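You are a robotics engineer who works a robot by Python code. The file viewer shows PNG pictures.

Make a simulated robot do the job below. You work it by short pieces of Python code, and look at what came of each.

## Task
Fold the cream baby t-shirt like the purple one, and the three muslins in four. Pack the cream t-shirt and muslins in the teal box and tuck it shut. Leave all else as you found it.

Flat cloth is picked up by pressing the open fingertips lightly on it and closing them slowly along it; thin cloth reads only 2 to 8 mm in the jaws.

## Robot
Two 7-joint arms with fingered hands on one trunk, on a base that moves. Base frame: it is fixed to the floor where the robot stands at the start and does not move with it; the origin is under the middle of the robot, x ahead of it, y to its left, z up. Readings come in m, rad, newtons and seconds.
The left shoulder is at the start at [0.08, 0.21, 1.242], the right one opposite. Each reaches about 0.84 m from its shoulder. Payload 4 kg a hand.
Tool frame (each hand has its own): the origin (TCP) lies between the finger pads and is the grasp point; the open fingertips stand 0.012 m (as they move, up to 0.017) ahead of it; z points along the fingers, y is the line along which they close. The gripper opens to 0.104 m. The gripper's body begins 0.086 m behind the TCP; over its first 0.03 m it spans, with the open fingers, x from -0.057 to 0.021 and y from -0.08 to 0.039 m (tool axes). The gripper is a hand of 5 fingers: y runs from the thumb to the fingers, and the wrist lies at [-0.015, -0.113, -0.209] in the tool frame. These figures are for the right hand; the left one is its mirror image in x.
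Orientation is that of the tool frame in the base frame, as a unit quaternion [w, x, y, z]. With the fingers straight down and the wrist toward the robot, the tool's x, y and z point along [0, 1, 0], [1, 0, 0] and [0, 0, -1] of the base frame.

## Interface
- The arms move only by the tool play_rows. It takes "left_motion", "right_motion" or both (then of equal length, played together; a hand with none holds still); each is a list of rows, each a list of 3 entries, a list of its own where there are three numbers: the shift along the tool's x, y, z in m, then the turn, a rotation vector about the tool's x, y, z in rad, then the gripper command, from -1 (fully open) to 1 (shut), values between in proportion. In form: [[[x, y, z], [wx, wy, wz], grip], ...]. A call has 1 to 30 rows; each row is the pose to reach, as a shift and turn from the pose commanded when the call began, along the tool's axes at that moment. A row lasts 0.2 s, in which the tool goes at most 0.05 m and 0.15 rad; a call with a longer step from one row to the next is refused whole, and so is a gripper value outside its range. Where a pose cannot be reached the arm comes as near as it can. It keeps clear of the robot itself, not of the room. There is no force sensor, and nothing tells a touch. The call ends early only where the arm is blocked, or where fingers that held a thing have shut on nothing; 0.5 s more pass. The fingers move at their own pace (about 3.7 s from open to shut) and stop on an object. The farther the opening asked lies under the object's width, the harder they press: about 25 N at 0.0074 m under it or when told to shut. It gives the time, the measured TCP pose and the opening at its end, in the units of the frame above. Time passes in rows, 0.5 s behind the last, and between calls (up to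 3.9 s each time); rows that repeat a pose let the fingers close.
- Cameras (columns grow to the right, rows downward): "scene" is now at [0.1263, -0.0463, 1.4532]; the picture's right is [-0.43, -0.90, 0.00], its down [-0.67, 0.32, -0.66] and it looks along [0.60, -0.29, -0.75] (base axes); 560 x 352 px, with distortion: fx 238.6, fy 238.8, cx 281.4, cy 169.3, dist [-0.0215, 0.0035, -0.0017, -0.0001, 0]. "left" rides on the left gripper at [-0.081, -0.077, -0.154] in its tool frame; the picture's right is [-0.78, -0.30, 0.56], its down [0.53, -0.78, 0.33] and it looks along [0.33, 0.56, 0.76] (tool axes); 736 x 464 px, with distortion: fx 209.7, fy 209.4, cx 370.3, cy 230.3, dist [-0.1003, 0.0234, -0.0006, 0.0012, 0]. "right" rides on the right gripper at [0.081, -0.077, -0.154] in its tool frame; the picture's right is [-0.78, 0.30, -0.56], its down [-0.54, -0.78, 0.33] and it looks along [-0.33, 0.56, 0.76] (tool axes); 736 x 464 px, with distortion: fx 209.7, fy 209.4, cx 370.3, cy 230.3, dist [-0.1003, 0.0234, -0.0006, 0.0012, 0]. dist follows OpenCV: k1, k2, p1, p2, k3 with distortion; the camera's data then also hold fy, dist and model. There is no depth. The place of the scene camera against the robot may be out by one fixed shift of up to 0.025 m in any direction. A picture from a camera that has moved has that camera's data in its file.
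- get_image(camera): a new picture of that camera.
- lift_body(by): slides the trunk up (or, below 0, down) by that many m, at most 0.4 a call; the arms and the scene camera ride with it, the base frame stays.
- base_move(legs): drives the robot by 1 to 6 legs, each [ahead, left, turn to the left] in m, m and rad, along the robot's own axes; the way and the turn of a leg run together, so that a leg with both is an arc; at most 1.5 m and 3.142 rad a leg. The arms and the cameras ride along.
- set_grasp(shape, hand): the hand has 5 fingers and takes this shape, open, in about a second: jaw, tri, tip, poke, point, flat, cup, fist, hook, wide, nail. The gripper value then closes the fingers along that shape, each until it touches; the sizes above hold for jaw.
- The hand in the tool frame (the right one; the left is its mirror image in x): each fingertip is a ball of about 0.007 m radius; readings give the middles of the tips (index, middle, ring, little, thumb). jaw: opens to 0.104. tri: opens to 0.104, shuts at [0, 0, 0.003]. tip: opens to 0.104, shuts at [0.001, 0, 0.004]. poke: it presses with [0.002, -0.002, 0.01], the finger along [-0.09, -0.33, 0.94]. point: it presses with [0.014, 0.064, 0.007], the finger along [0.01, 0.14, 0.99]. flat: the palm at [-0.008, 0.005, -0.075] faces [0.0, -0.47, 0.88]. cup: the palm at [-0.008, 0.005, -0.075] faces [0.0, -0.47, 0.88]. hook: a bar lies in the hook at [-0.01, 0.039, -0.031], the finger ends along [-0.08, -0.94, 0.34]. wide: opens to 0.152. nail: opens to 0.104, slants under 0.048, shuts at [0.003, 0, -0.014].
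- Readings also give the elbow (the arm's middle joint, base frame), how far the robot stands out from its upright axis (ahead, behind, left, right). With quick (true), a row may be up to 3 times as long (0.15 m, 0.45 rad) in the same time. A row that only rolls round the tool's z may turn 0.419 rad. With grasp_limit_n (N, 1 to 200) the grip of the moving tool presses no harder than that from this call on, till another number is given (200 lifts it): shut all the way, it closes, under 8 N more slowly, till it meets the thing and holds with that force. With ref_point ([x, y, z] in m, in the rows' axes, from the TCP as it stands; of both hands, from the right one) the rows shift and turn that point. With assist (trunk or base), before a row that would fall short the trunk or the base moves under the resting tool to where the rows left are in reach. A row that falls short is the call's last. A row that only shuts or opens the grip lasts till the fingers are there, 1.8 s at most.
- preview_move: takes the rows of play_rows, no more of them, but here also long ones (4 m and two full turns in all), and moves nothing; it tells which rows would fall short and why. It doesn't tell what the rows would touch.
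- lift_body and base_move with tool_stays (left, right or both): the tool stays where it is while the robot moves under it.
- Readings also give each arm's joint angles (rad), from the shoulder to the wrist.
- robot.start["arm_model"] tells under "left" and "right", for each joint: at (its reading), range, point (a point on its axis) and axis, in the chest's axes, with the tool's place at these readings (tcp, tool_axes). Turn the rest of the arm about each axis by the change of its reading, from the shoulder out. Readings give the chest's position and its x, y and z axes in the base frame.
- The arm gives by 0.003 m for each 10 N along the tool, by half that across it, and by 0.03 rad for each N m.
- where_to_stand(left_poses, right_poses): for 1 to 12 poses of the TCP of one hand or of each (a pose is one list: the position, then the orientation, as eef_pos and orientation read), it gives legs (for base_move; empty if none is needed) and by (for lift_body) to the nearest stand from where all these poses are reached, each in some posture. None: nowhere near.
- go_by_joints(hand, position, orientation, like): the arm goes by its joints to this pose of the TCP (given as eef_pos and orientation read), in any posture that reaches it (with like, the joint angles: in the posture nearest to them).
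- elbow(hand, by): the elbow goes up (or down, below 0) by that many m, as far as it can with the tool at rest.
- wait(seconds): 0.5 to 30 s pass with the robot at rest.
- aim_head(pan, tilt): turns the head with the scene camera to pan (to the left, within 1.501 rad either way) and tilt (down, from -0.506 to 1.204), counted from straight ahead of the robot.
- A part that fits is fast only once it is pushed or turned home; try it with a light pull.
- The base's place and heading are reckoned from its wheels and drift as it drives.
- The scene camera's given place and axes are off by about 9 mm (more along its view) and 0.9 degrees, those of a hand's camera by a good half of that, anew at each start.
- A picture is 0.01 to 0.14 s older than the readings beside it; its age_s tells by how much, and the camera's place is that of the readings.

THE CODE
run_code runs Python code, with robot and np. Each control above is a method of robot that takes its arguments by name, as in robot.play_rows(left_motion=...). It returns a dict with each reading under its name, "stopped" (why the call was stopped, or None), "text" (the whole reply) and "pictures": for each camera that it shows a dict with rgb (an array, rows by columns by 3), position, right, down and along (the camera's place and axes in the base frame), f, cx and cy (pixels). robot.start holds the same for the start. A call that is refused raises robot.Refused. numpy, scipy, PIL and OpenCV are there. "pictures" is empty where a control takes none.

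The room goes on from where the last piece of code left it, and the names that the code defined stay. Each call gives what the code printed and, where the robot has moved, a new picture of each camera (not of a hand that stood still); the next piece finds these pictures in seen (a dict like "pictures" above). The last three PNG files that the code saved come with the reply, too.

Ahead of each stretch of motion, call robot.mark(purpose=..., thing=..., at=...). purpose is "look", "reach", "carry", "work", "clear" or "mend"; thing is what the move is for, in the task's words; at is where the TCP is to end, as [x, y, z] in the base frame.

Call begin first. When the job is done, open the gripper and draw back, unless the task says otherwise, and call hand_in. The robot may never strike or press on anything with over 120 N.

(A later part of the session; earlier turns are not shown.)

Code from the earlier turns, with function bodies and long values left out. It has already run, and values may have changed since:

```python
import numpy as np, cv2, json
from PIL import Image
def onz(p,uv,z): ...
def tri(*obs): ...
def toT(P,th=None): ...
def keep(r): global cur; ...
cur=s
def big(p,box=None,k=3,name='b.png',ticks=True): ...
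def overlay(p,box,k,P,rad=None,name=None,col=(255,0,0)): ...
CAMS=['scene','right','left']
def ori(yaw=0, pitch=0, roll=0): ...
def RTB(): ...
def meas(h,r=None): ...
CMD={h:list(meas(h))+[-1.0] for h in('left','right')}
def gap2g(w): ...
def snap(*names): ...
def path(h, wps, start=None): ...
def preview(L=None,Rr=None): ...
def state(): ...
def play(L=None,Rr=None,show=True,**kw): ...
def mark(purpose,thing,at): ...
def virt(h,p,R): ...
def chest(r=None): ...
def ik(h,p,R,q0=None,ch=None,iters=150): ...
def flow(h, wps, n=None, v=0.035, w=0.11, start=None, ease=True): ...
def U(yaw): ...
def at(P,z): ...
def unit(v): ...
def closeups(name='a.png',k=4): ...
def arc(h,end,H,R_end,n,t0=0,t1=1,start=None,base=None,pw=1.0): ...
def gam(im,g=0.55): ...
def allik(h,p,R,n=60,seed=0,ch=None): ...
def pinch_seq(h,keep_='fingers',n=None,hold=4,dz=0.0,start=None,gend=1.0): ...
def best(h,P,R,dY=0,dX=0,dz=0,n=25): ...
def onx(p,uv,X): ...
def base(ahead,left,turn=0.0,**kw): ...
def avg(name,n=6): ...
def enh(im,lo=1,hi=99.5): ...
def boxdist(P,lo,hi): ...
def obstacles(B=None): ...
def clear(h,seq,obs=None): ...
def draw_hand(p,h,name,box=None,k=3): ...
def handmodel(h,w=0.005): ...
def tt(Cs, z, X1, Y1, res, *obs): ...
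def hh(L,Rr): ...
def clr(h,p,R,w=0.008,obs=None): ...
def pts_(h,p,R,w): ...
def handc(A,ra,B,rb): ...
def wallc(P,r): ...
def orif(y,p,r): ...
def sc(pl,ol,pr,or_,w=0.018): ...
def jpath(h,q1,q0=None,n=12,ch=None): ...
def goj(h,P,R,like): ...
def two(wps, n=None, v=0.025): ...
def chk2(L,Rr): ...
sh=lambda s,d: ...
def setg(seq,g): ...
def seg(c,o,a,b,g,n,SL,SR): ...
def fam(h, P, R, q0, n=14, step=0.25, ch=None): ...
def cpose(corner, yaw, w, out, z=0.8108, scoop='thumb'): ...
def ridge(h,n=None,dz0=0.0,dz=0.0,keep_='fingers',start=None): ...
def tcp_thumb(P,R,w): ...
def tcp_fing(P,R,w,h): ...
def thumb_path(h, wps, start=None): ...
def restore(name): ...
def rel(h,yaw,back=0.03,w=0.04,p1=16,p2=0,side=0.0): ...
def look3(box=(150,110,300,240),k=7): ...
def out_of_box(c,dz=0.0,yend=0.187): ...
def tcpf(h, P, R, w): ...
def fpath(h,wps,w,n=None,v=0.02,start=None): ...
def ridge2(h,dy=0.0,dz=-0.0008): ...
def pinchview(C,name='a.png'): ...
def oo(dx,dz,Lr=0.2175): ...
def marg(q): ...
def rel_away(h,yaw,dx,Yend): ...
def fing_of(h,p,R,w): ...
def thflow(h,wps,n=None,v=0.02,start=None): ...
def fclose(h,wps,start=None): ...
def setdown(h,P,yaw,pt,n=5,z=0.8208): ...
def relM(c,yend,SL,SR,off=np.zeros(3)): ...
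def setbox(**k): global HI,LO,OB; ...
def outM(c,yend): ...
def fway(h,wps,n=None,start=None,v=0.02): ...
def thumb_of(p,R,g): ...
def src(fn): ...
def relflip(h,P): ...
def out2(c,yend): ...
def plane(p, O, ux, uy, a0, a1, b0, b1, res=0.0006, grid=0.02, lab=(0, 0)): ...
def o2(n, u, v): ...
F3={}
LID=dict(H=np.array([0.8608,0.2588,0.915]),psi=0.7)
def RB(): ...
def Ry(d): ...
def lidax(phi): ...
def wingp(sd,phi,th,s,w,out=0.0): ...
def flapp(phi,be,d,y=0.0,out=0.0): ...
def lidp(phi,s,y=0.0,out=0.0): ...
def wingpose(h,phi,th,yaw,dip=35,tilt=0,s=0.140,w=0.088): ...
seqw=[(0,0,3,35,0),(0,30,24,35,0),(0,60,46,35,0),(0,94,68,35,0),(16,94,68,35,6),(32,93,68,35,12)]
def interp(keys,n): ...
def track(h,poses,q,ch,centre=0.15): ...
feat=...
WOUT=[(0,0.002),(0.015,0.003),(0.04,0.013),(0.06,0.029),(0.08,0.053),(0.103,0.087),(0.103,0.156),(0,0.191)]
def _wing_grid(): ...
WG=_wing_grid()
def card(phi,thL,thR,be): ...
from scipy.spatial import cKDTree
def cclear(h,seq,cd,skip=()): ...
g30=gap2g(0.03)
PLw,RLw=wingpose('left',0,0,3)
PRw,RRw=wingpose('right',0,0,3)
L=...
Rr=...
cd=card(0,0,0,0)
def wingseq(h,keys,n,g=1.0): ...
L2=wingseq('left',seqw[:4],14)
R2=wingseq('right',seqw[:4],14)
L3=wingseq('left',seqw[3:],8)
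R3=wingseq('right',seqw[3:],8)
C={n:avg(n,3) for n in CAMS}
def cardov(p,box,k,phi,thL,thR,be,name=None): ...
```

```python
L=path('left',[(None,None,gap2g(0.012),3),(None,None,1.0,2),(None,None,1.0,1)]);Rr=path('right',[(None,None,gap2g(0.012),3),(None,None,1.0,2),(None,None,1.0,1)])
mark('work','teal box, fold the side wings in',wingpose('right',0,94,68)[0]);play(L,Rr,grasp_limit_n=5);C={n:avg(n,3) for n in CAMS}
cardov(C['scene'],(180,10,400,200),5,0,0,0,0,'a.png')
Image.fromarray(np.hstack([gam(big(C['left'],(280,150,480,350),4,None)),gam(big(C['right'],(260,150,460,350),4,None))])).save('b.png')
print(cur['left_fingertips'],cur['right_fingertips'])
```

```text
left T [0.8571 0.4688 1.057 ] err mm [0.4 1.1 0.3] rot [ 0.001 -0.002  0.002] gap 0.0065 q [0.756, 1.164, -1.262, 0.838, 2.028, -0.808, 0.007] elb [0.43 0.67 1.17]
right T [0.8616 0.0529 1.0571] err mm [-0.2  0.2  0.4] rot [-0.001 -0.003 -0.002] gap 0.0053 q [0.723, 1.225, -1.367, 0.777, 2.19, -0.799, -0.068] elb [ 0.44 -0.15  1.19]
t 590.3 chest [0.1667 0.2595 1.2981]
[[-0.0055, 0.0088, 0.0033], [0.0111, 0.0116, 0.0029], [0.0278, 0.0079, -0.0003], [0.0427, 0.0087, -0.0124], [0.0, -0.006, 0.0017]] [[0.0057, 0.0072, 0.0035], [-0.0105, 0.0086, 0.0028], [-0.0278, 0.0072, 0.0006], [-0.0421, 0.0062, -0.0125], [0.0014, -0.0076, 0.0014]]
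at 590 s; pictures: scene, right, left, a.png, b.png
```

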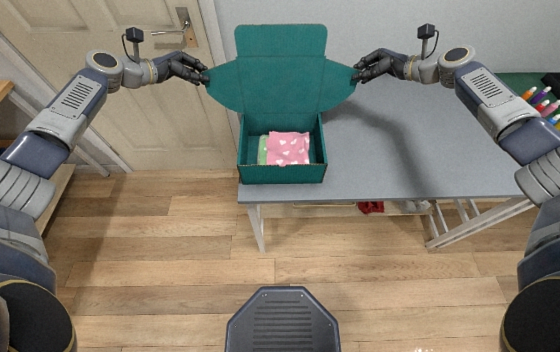

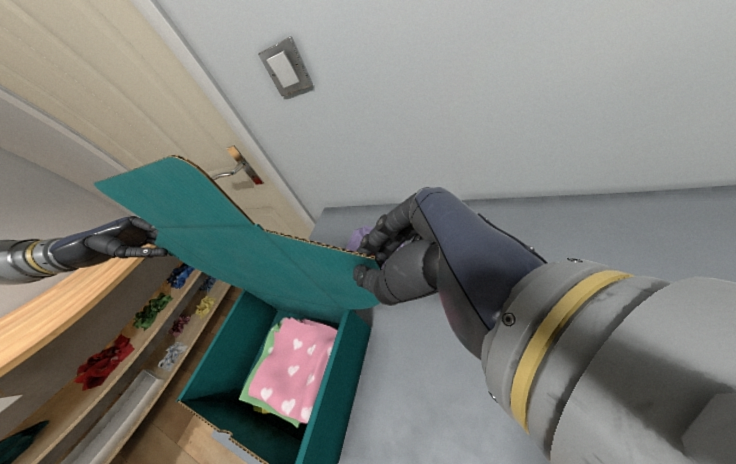

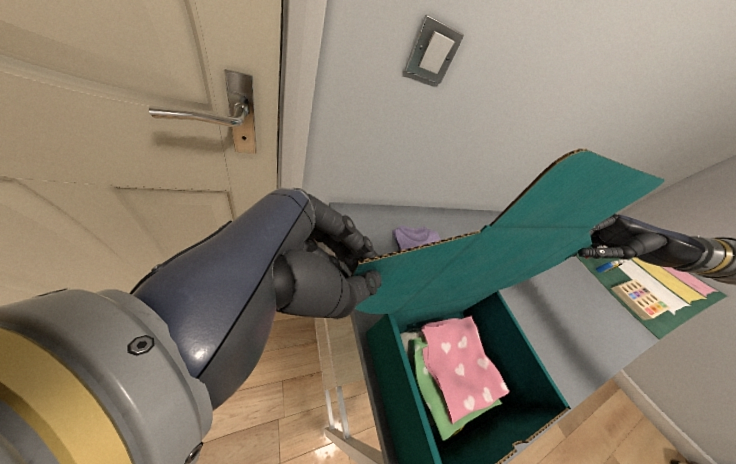

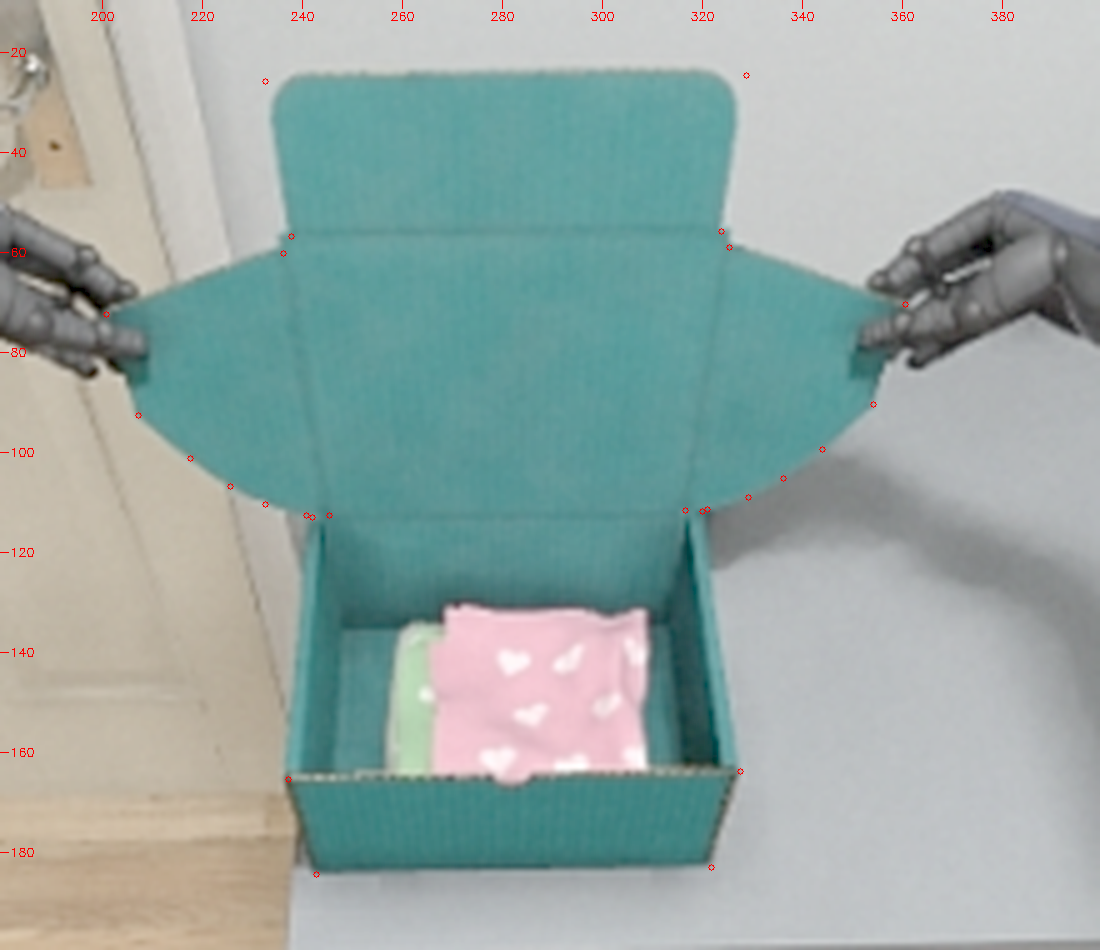

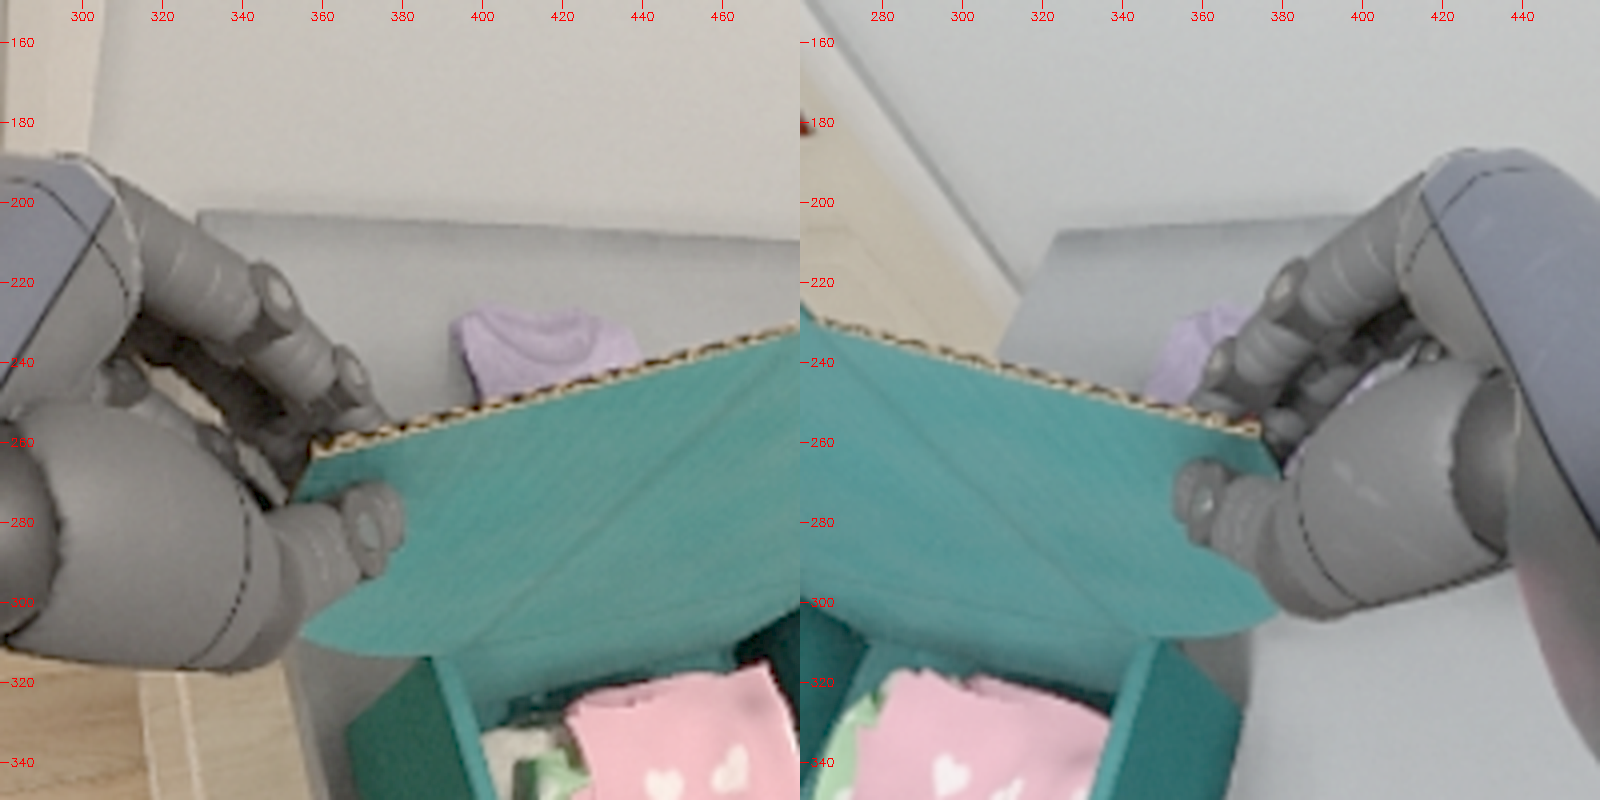

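```python
k1=[(0,0,3,35,0),(0,10,13,35,0),(0,22,23,35,0),(0,45,39,35,0)]
L=wingseq('left',k1,10);Rr=wingseq('right',k1,10);t=preview(L,Rr)
if 'every row is in reach' in t:
    play(L,Rr);C={n:avg(n,3) for n in CAMS}
    cardov(C['scene'],(180,10,400,200),5,0,45,45,0,'a.png')
    Image.fromarray(np.hstack([gam(big(C['left'],(280,150,480,350),4,None)),gam(big(C['right'],(260,150,460,350),4,None))])).save('b.png')
```

```text
left max step [0.009 0.078] rows 10
right max step [0.009 0.078] rows 10
every row is in reach
left fingertips at the last pose, as now bent (base frame): [[0.912, 0.104, 1.06], [0.912, 0.114, 1.046], [0.904, 0.124, 1.034], [0.9, 0.142, 1.028], [0.896, 0.103, 1.056]]
right fingertips at the last pose, as now bent (base frame): [[0.777, -0.233, 1.06], [0.768, -0.239, 1.047], [0.758, -0.243, 1.034], [0.741, -0.252, 1.03], [0.766, -0.222, 1.057]]
left T [0.7926 0.4431 1.0589] err mm [-0.9  2.5  2.2] rot [ 0.    -0.001  0.005] gap 0.0059 q [1.033, 0.916, -1.48, 1.679, 0.332, -0.74, 1.84] elb [0.35 0.68 1.11]
right T [0.7968 0.0764 1.0593] err mm [-1.  -1.9  2.6] rot [-0.007 -0.004 -0.002] gap 0.0028 q [0.696, 0.496, -0.771, 1.653, 0.353, -0.897, 1.187] elb [ 0.33 -0.05  1.03]
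t 593.9 chest [0.1651 0.2597 1.2983]
at 594 s; pictures: scene, right, left, a.png, b.png
```

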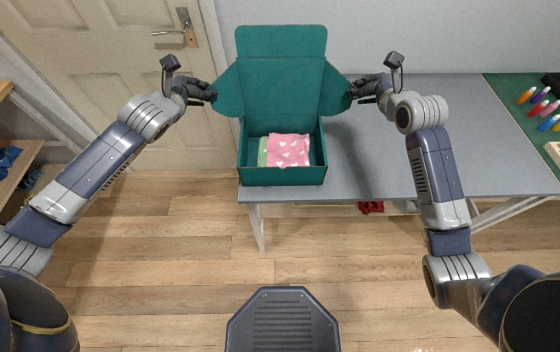

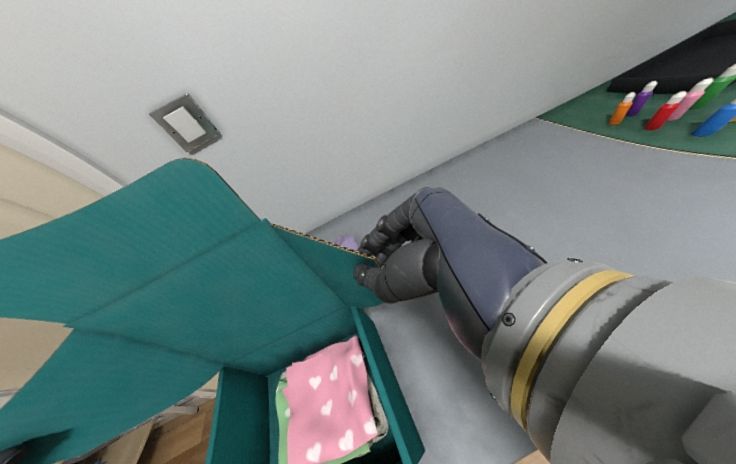

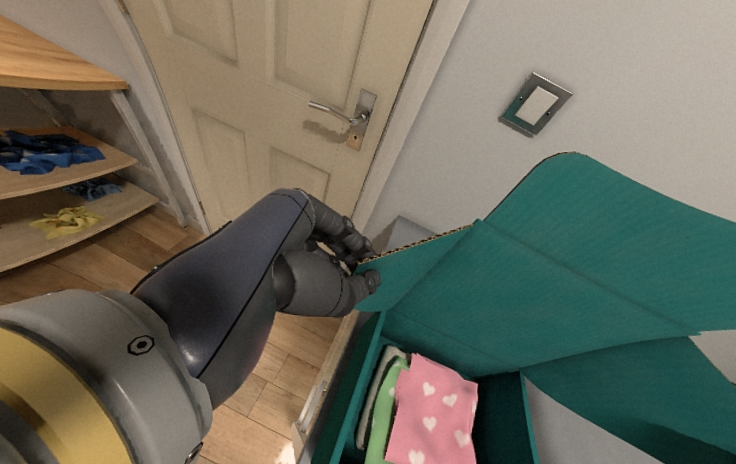

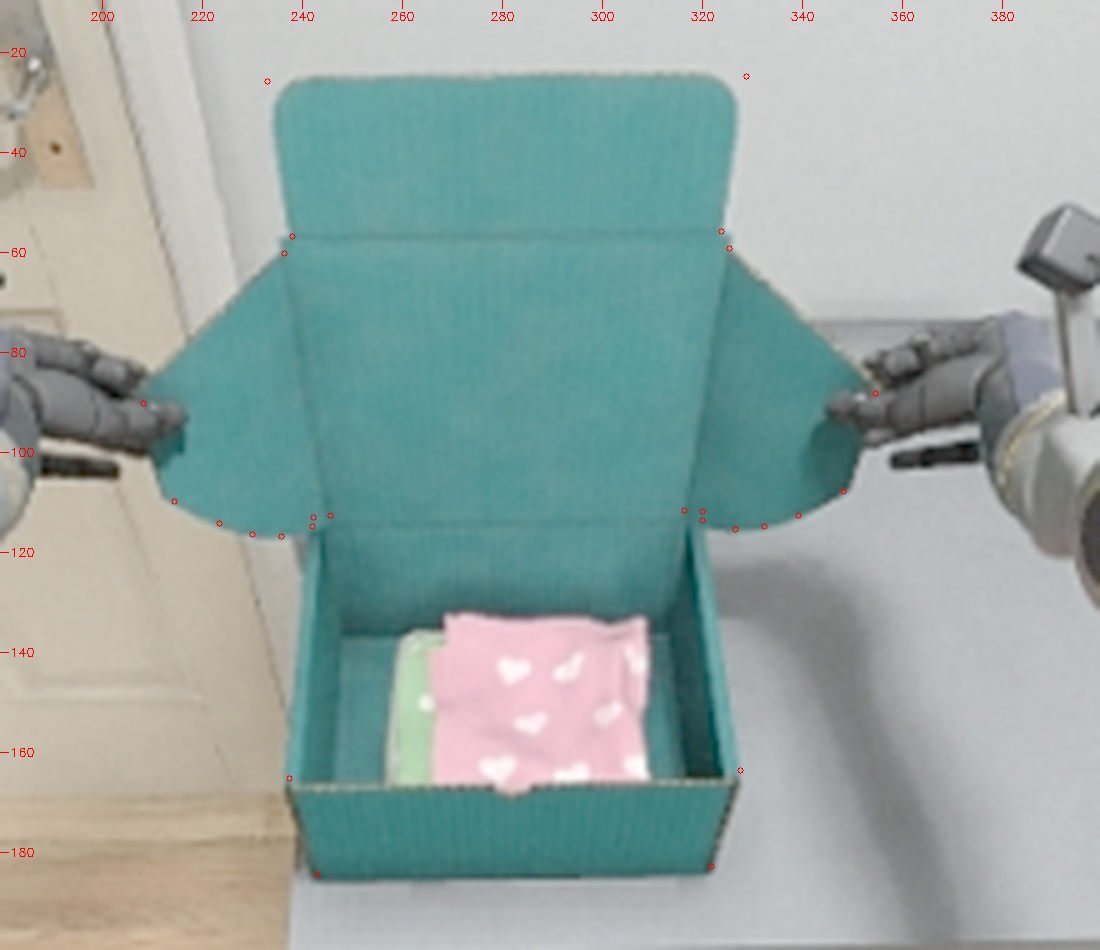

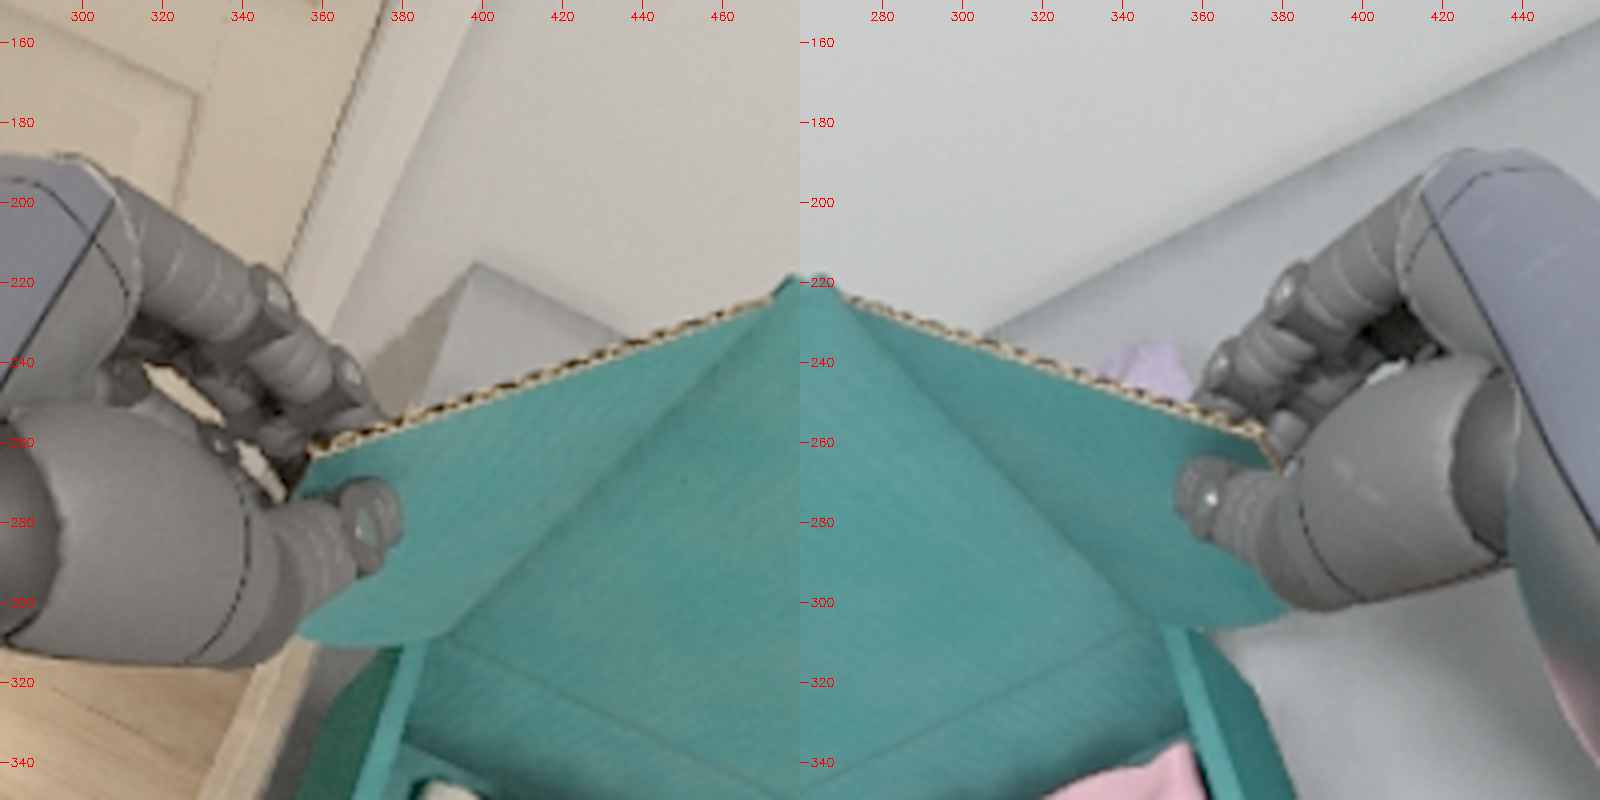

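```python
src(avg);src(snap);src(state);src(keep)
C={n:avg(n,4) for n in CAMS};state()
cardov(C['left'],(280,120,736,464),3,0,45,45,0,'b.png');cardov(C['right'],(0,120,456,464),3,0,45,45,0,'c.png');
```

```text
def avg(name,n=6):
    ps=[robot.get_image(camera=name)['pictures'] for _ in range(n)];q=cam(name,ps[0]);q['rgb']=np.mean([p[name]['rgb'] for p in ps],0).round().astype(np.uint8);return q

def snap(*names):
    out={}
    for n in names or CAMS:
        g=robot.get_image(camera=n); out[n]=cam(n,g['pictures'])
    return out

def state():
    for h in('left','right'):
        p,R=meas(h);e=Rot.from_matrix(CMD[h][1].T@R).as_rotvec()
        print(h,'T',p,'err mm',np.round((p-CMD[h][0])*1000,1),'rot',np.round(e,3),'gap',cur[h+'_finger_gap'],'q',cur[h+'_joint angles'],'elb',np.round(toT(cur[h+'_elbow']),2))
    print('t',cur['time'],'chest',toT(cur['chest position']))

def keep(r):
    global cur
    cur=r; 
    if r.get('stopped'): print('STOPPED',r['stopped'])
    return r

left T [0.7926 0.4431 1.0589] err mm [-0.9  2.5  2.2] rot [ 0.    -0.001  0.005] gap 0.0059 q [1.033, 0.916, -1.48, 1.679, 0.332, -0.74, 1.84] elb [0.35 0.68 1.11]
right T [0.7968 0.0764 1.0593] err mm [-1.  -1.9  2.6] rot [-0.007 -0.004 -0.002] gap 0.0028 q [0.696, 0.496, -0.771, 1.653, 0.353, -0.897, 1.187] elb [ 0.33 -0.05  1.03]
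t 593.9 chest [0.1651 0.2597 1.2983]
at 594 s; pictures: b.png, c.png
```

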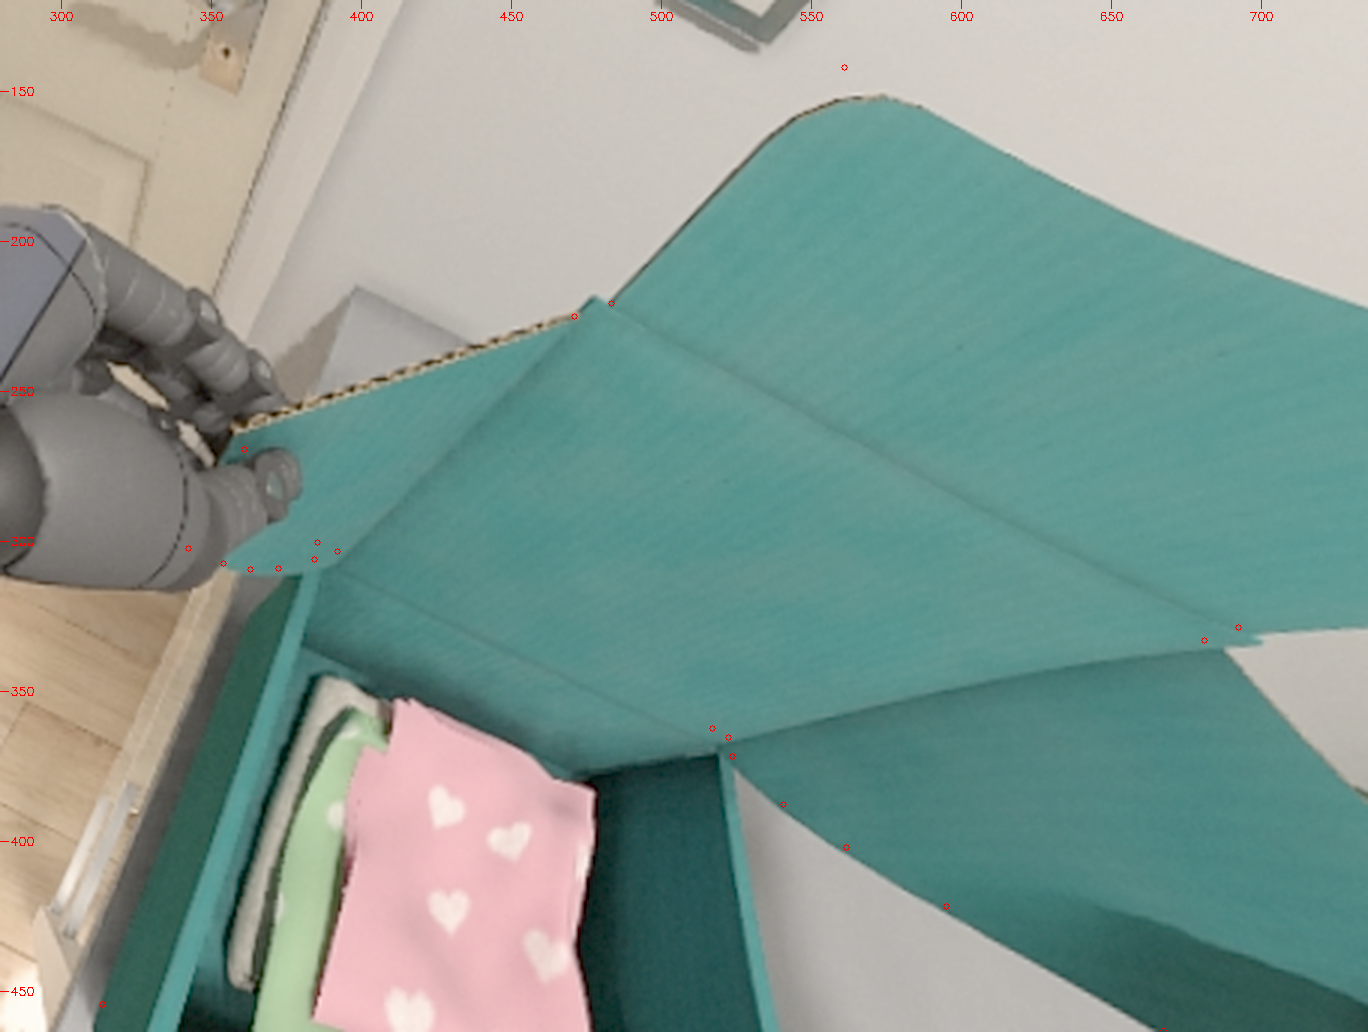

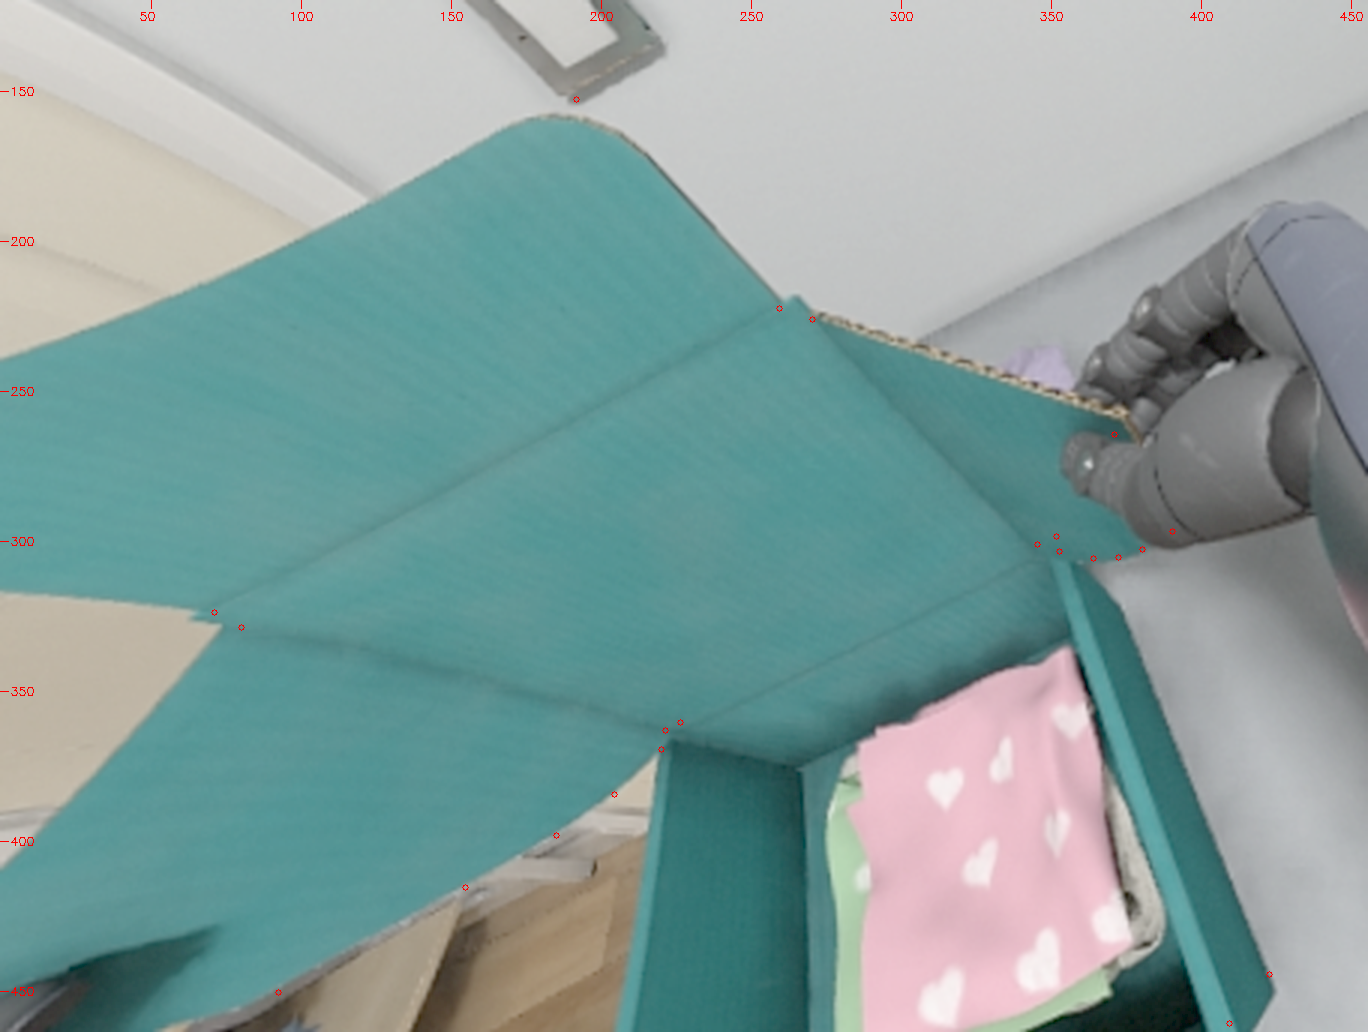

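```python
g=robot.get_image(camera='left');print({k:g[k] for k in g if 'eef' in k or 'gap' in k or 'time' in k})
if 'left_eef_pos' in g: print(toT(g['left_eef_pos'])-CMD['left'][0],toT(g['right_eef_pos'])-CMD['right'][0])
lp=lambda u,v:(C['left'],(280+u/3-0.5,120+v/3-0.5));rp=lambda u,v:(C['right'],(u/3-0.5,120+v/3-0.5));sp=lambda u,v:(C['scene'],(180+u/5-0.5,10+v/5-0.5))
print('lid TL',tri(lp(594,297),rp(190,619)),'TR',tri(lp(1263,642),rp(796,296)))
print('wing root L',tri(lp(578,315),rp(222,626)),'R',tri(lp(1222,648),rp(813,315)))
print('inner corner top L',tri(lp(321,568),rp(671,741)),'R',tri(lp(720,754),rp(1053,560)))
print('wing corner L',tri(lp(233,430),sp(138,396)),'R',tri(rp(1127,412),sp(878,388)))
print('FR',tri(rp(1234,1040),sp(740,778)),onz(*sp(740,778),0.916),onz(*sp(288,786),0.916))
```

```text
{}
lid TL (array([0.8581, 0.3773, 1.116 ]), [0.0011, 0.0011]) TR (array([0.8607, 0.1418, 1.1155]), [0.001, 0.001])
wing root L (array([0.8571, 0.3775, 1.1089]), [0.0012, 0.0012]) R (array([0.8597, 0.1415, 1.1076]), [0.0005, 0.0005])
inner corner top L (array([0.848 , 0.3823, 0.9161]), [0.0019, 0.0019]) R (array([0.8498, 0.1379, 0.9148]), [0.0003, 0.0003])
wing corner L (array([0.7891, 0.4534, 1.0708]), [0.0009, 0.0009]) R (array([0.7999, 0.064 , 1.0646]), [0.0007, 0.0007])
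FR (array([0.6522, 0.1298, 0.9148]), [0.0002, 0.0002]) [0.6513 0.1299 0.916 ] [0.6482 0.3865 0.916 ]
at 594 s; pictures: none, as the robot has not moved
```

```python
LID['H']=np.array([0.8540,0.2598,0.915])
for h in('left','right'):
    for th in(42,43,44,45): print(h,th,((wingpose(h,-1.6,th,39)[0]-meas(h)[0])*1000).round(1))
k2=[(-1.6,43.5,39,35,0),(-1.6,60,50,35,0),(-1.6,78,61,35,0),(-1.0,94,70,35,0)]
L=wingseq('left',k2,14);Rr=wingseq('right',k2,14);t=preview(L,Rr);print(hh(L,Rr))
if 'every row is in reach' in t:
    play(L,Rr,grasp_limit_n=3);C={n:avg(n,3) for n in CAMS}
    cardov(C['scene'],(180,10,400,200),5,-1,94,94,0,'a.png')
    Image.fromarray(np.hstack([cardov(C['left'],(280,170,480,420),4,-1,94,94,0),cardov(C['right'],(260,170,460,420),4,-1,94,94,0)])).save('b.png')
```

```text
left 42 [ 2.7  0.3 -0.6]
left 43 [ 1.6 -0.7 -0.6]
left 44 [ 0.5 -1.8 -0.5]
left 45 [-0.6 -2.9 -0.5]
right 42 [ 3.  -1.6 -1. ]
right 43 [ 1.8 -0.5 -1. ]
right 44 [ 0.7  0.5 -0.9]
right 45 [-0.4  1.6 -0.9]
left max step [0.007 0.048] rows 14
right max step [0.007 0.048] rows 14
every row is in reach
left fingertips at the last pose, as now bent (base frame): [[0.859, 0.055, 1.06], [0.853, 0.064, 1.048], [0.842, 0.069, 1.035], [0.829, 0.082, 1.03], [0.846, 0.048, 1.057]]
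right fingertips at the last pose, as now bent (base frame): [[0.772, -0.163, 1.062], [0.762, -0.163, 1.048], [0.75, -0.161, 1.036], [0.732, -0.159, 1.031], [0.768, -0.148, 1.058]]
(0.026, 13)
left T [0.764  0.372  1.0599] err mm [-1.   1.6  1.7] rot [ 0.003 -0.002 -0.002] gap 0.0059 q [0.447, 0.726, -1.285, 1.696, -0.342, -1.552, 2.417] elb [0.41 0.57 1.07]
right T [0.7665 0.1472 1.0597] err mm [-1.2  0.1  1.5] rot [-0.002  0.001 -0.003] gap 0.0031 q [0.162, 0.457, -0.763, 1.693, -0.583, -1.381, 2.119] elb [0.36 0.02 1.02]
t 597.3 chest [0.165  0.2595 1.2984]
at 597 s; pictures: scene, right, left, a.png, b.png
```

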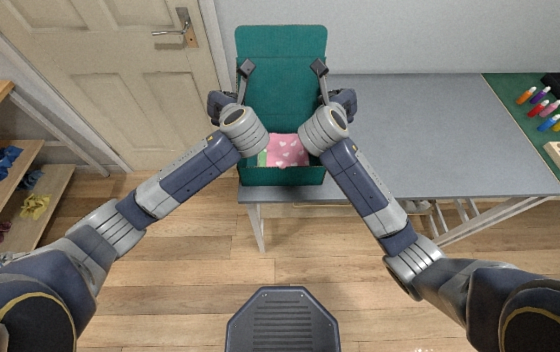

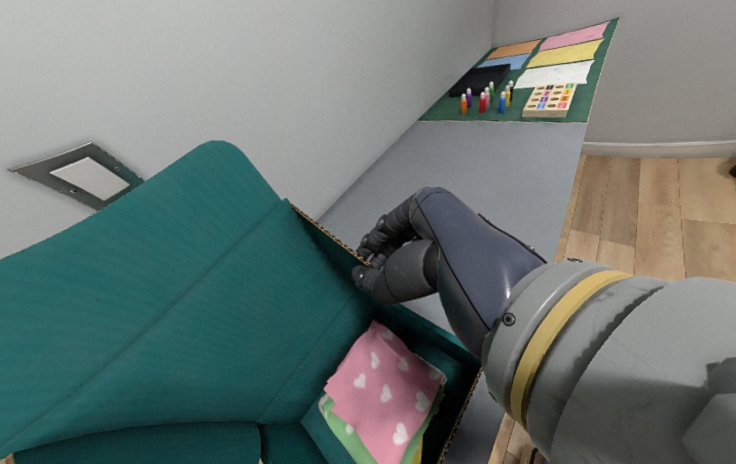

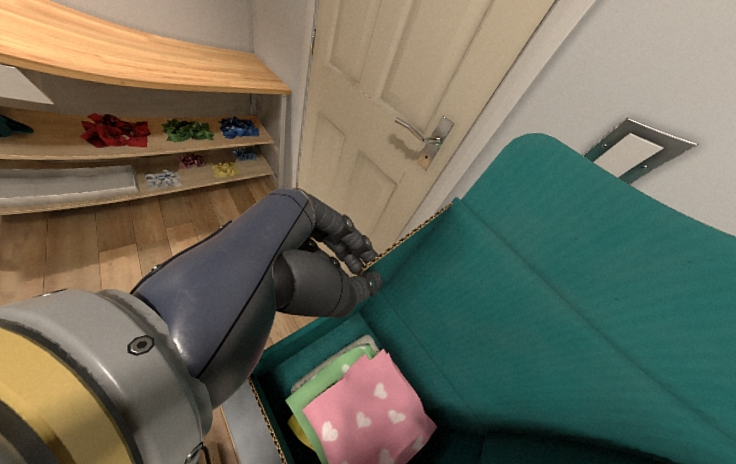

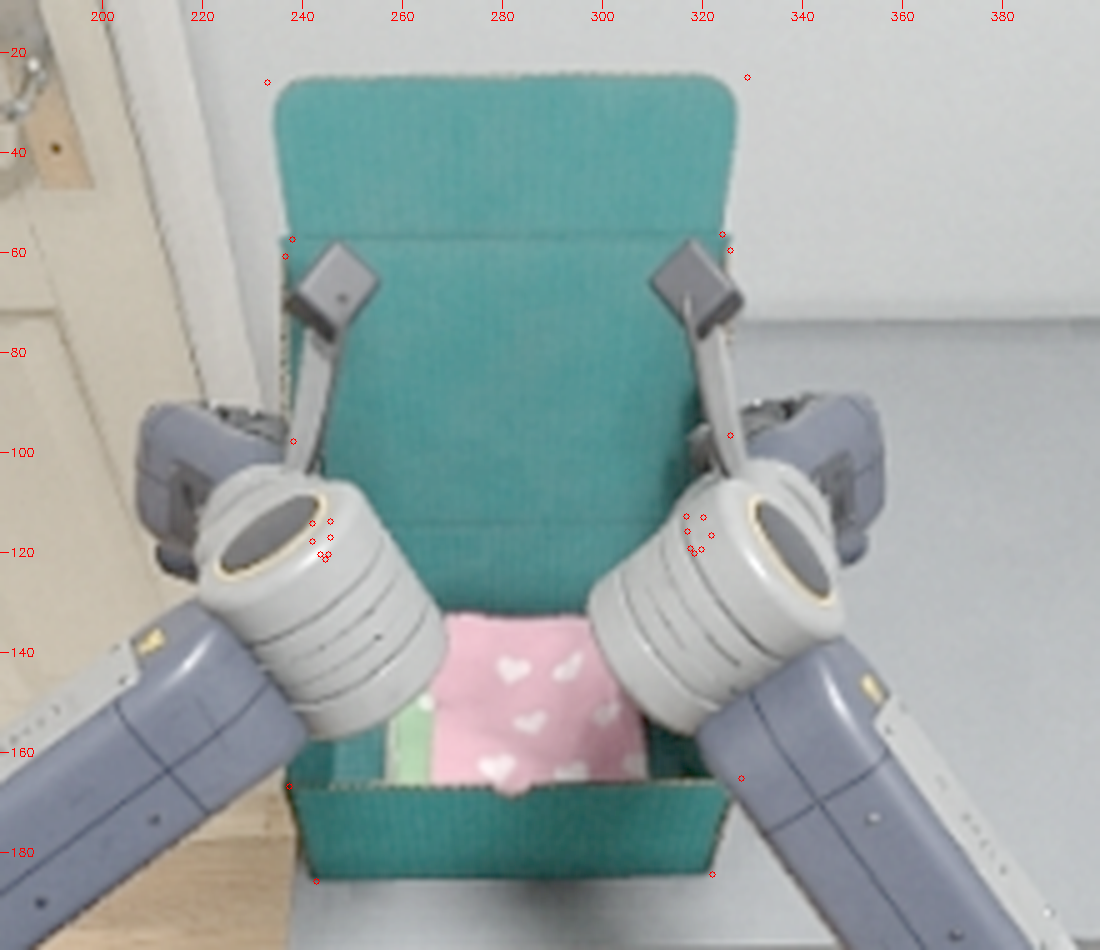

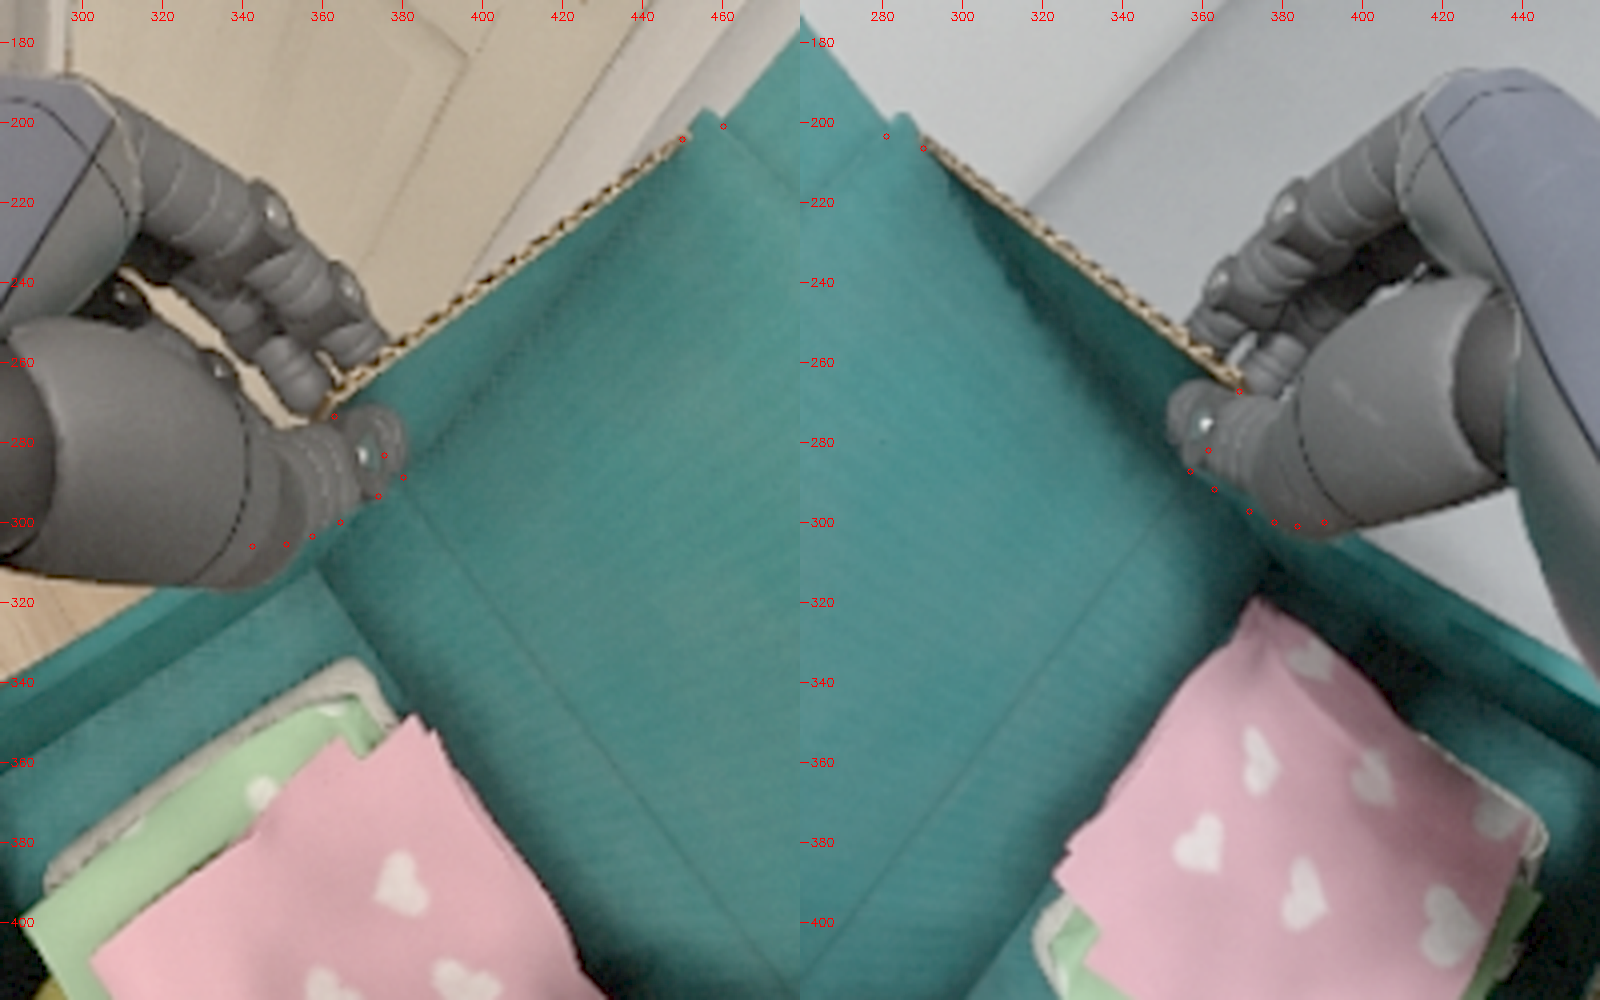

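```python
k3=[(-1.0,94,70,35,0),(7,95,70,35,6.5),(15,95,70,35,13)];k4=[(15,95,70,35,13),(24,94.5,70,35,20),(33,94,70,35,26)]
L=wingseq('left',k3,7);Rr=wingseq('right',k3,7);L2=wingseq('left',k4,7);R2=wingseq('right',k4,7);t=preview(L+L2,Rr+R2);print(hh(L+L2,Rr+R2))
setbox(x0=.650,x1=.856,y0=.130,y1=.3875);print(clear('right',R2[-1:],{k_:v for k_,v in obstacles().items() if k_ in('front','right')}))
if 'every row is in reach' in t:
    mark('work','teal box, lower the lid with the wings inside',R2[-1][0]);play(L,Rr);C={n:avg(n,3) for n in CAMS}
    cardov(C['scene'],(180,10,400,200),5,15,95,95,0,'a.png')
    Image.fromarray(np.hstack([cardov(C['left'],(230,170,560,464),2.8,15,95,95,0),cardov(C['right'],(180,170,510,464),2.8,15,95,95,0)])).save('b.png')
```

```text
left max step [0.009 0.041] rows 14
right max step [0.009 0.041] rows 14
every row is in reach
left fingertips at the last pose, as now bent (base frame): [[0.798, 0.08, 0.992], [0.797, 0.086, 0.976], [0.79, 0.088, 0.959], [0.782, 0.1, 0.947], [0.786, 0.069, 0.984]]
right fingertips at the last pose, as now bent (base frame): [[0.71, -0.139, 0.992], [0.707, -0.14, 0.976], [0.701, -0.137, 0.96], [0.685, -0.141, 0.948], [0.708, -0.122, 0.985]]
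(0.023, 6)
{'front': 0.04, 'right': 0.024}
left T [0.7277 0.3695 1.0299] err mm [-1.5  1.   1.2] rot [ 0.001 -0.003 -0.002] gap 0.0065 q [0.663, 0.517, -1.593, 1.71, -0.763, -1.408, 2.677] elb [0.35 0.58 1.04]
right T [0.7299 0.1488 1.0307] err mm [-1.9  0.7  2. ] rot [ 0.003 -0.002 -0.003] gap 0.0031 q [0.258, 0.138, -0.838, 1.717, -1.005, -1.059, 2.384] elb [0.26 0.03 1.  ]
t 599.2 chest [0.1638 0.2596 1.2986]
at 599 s; pictures: scene, right, left, a.png, b.png
```

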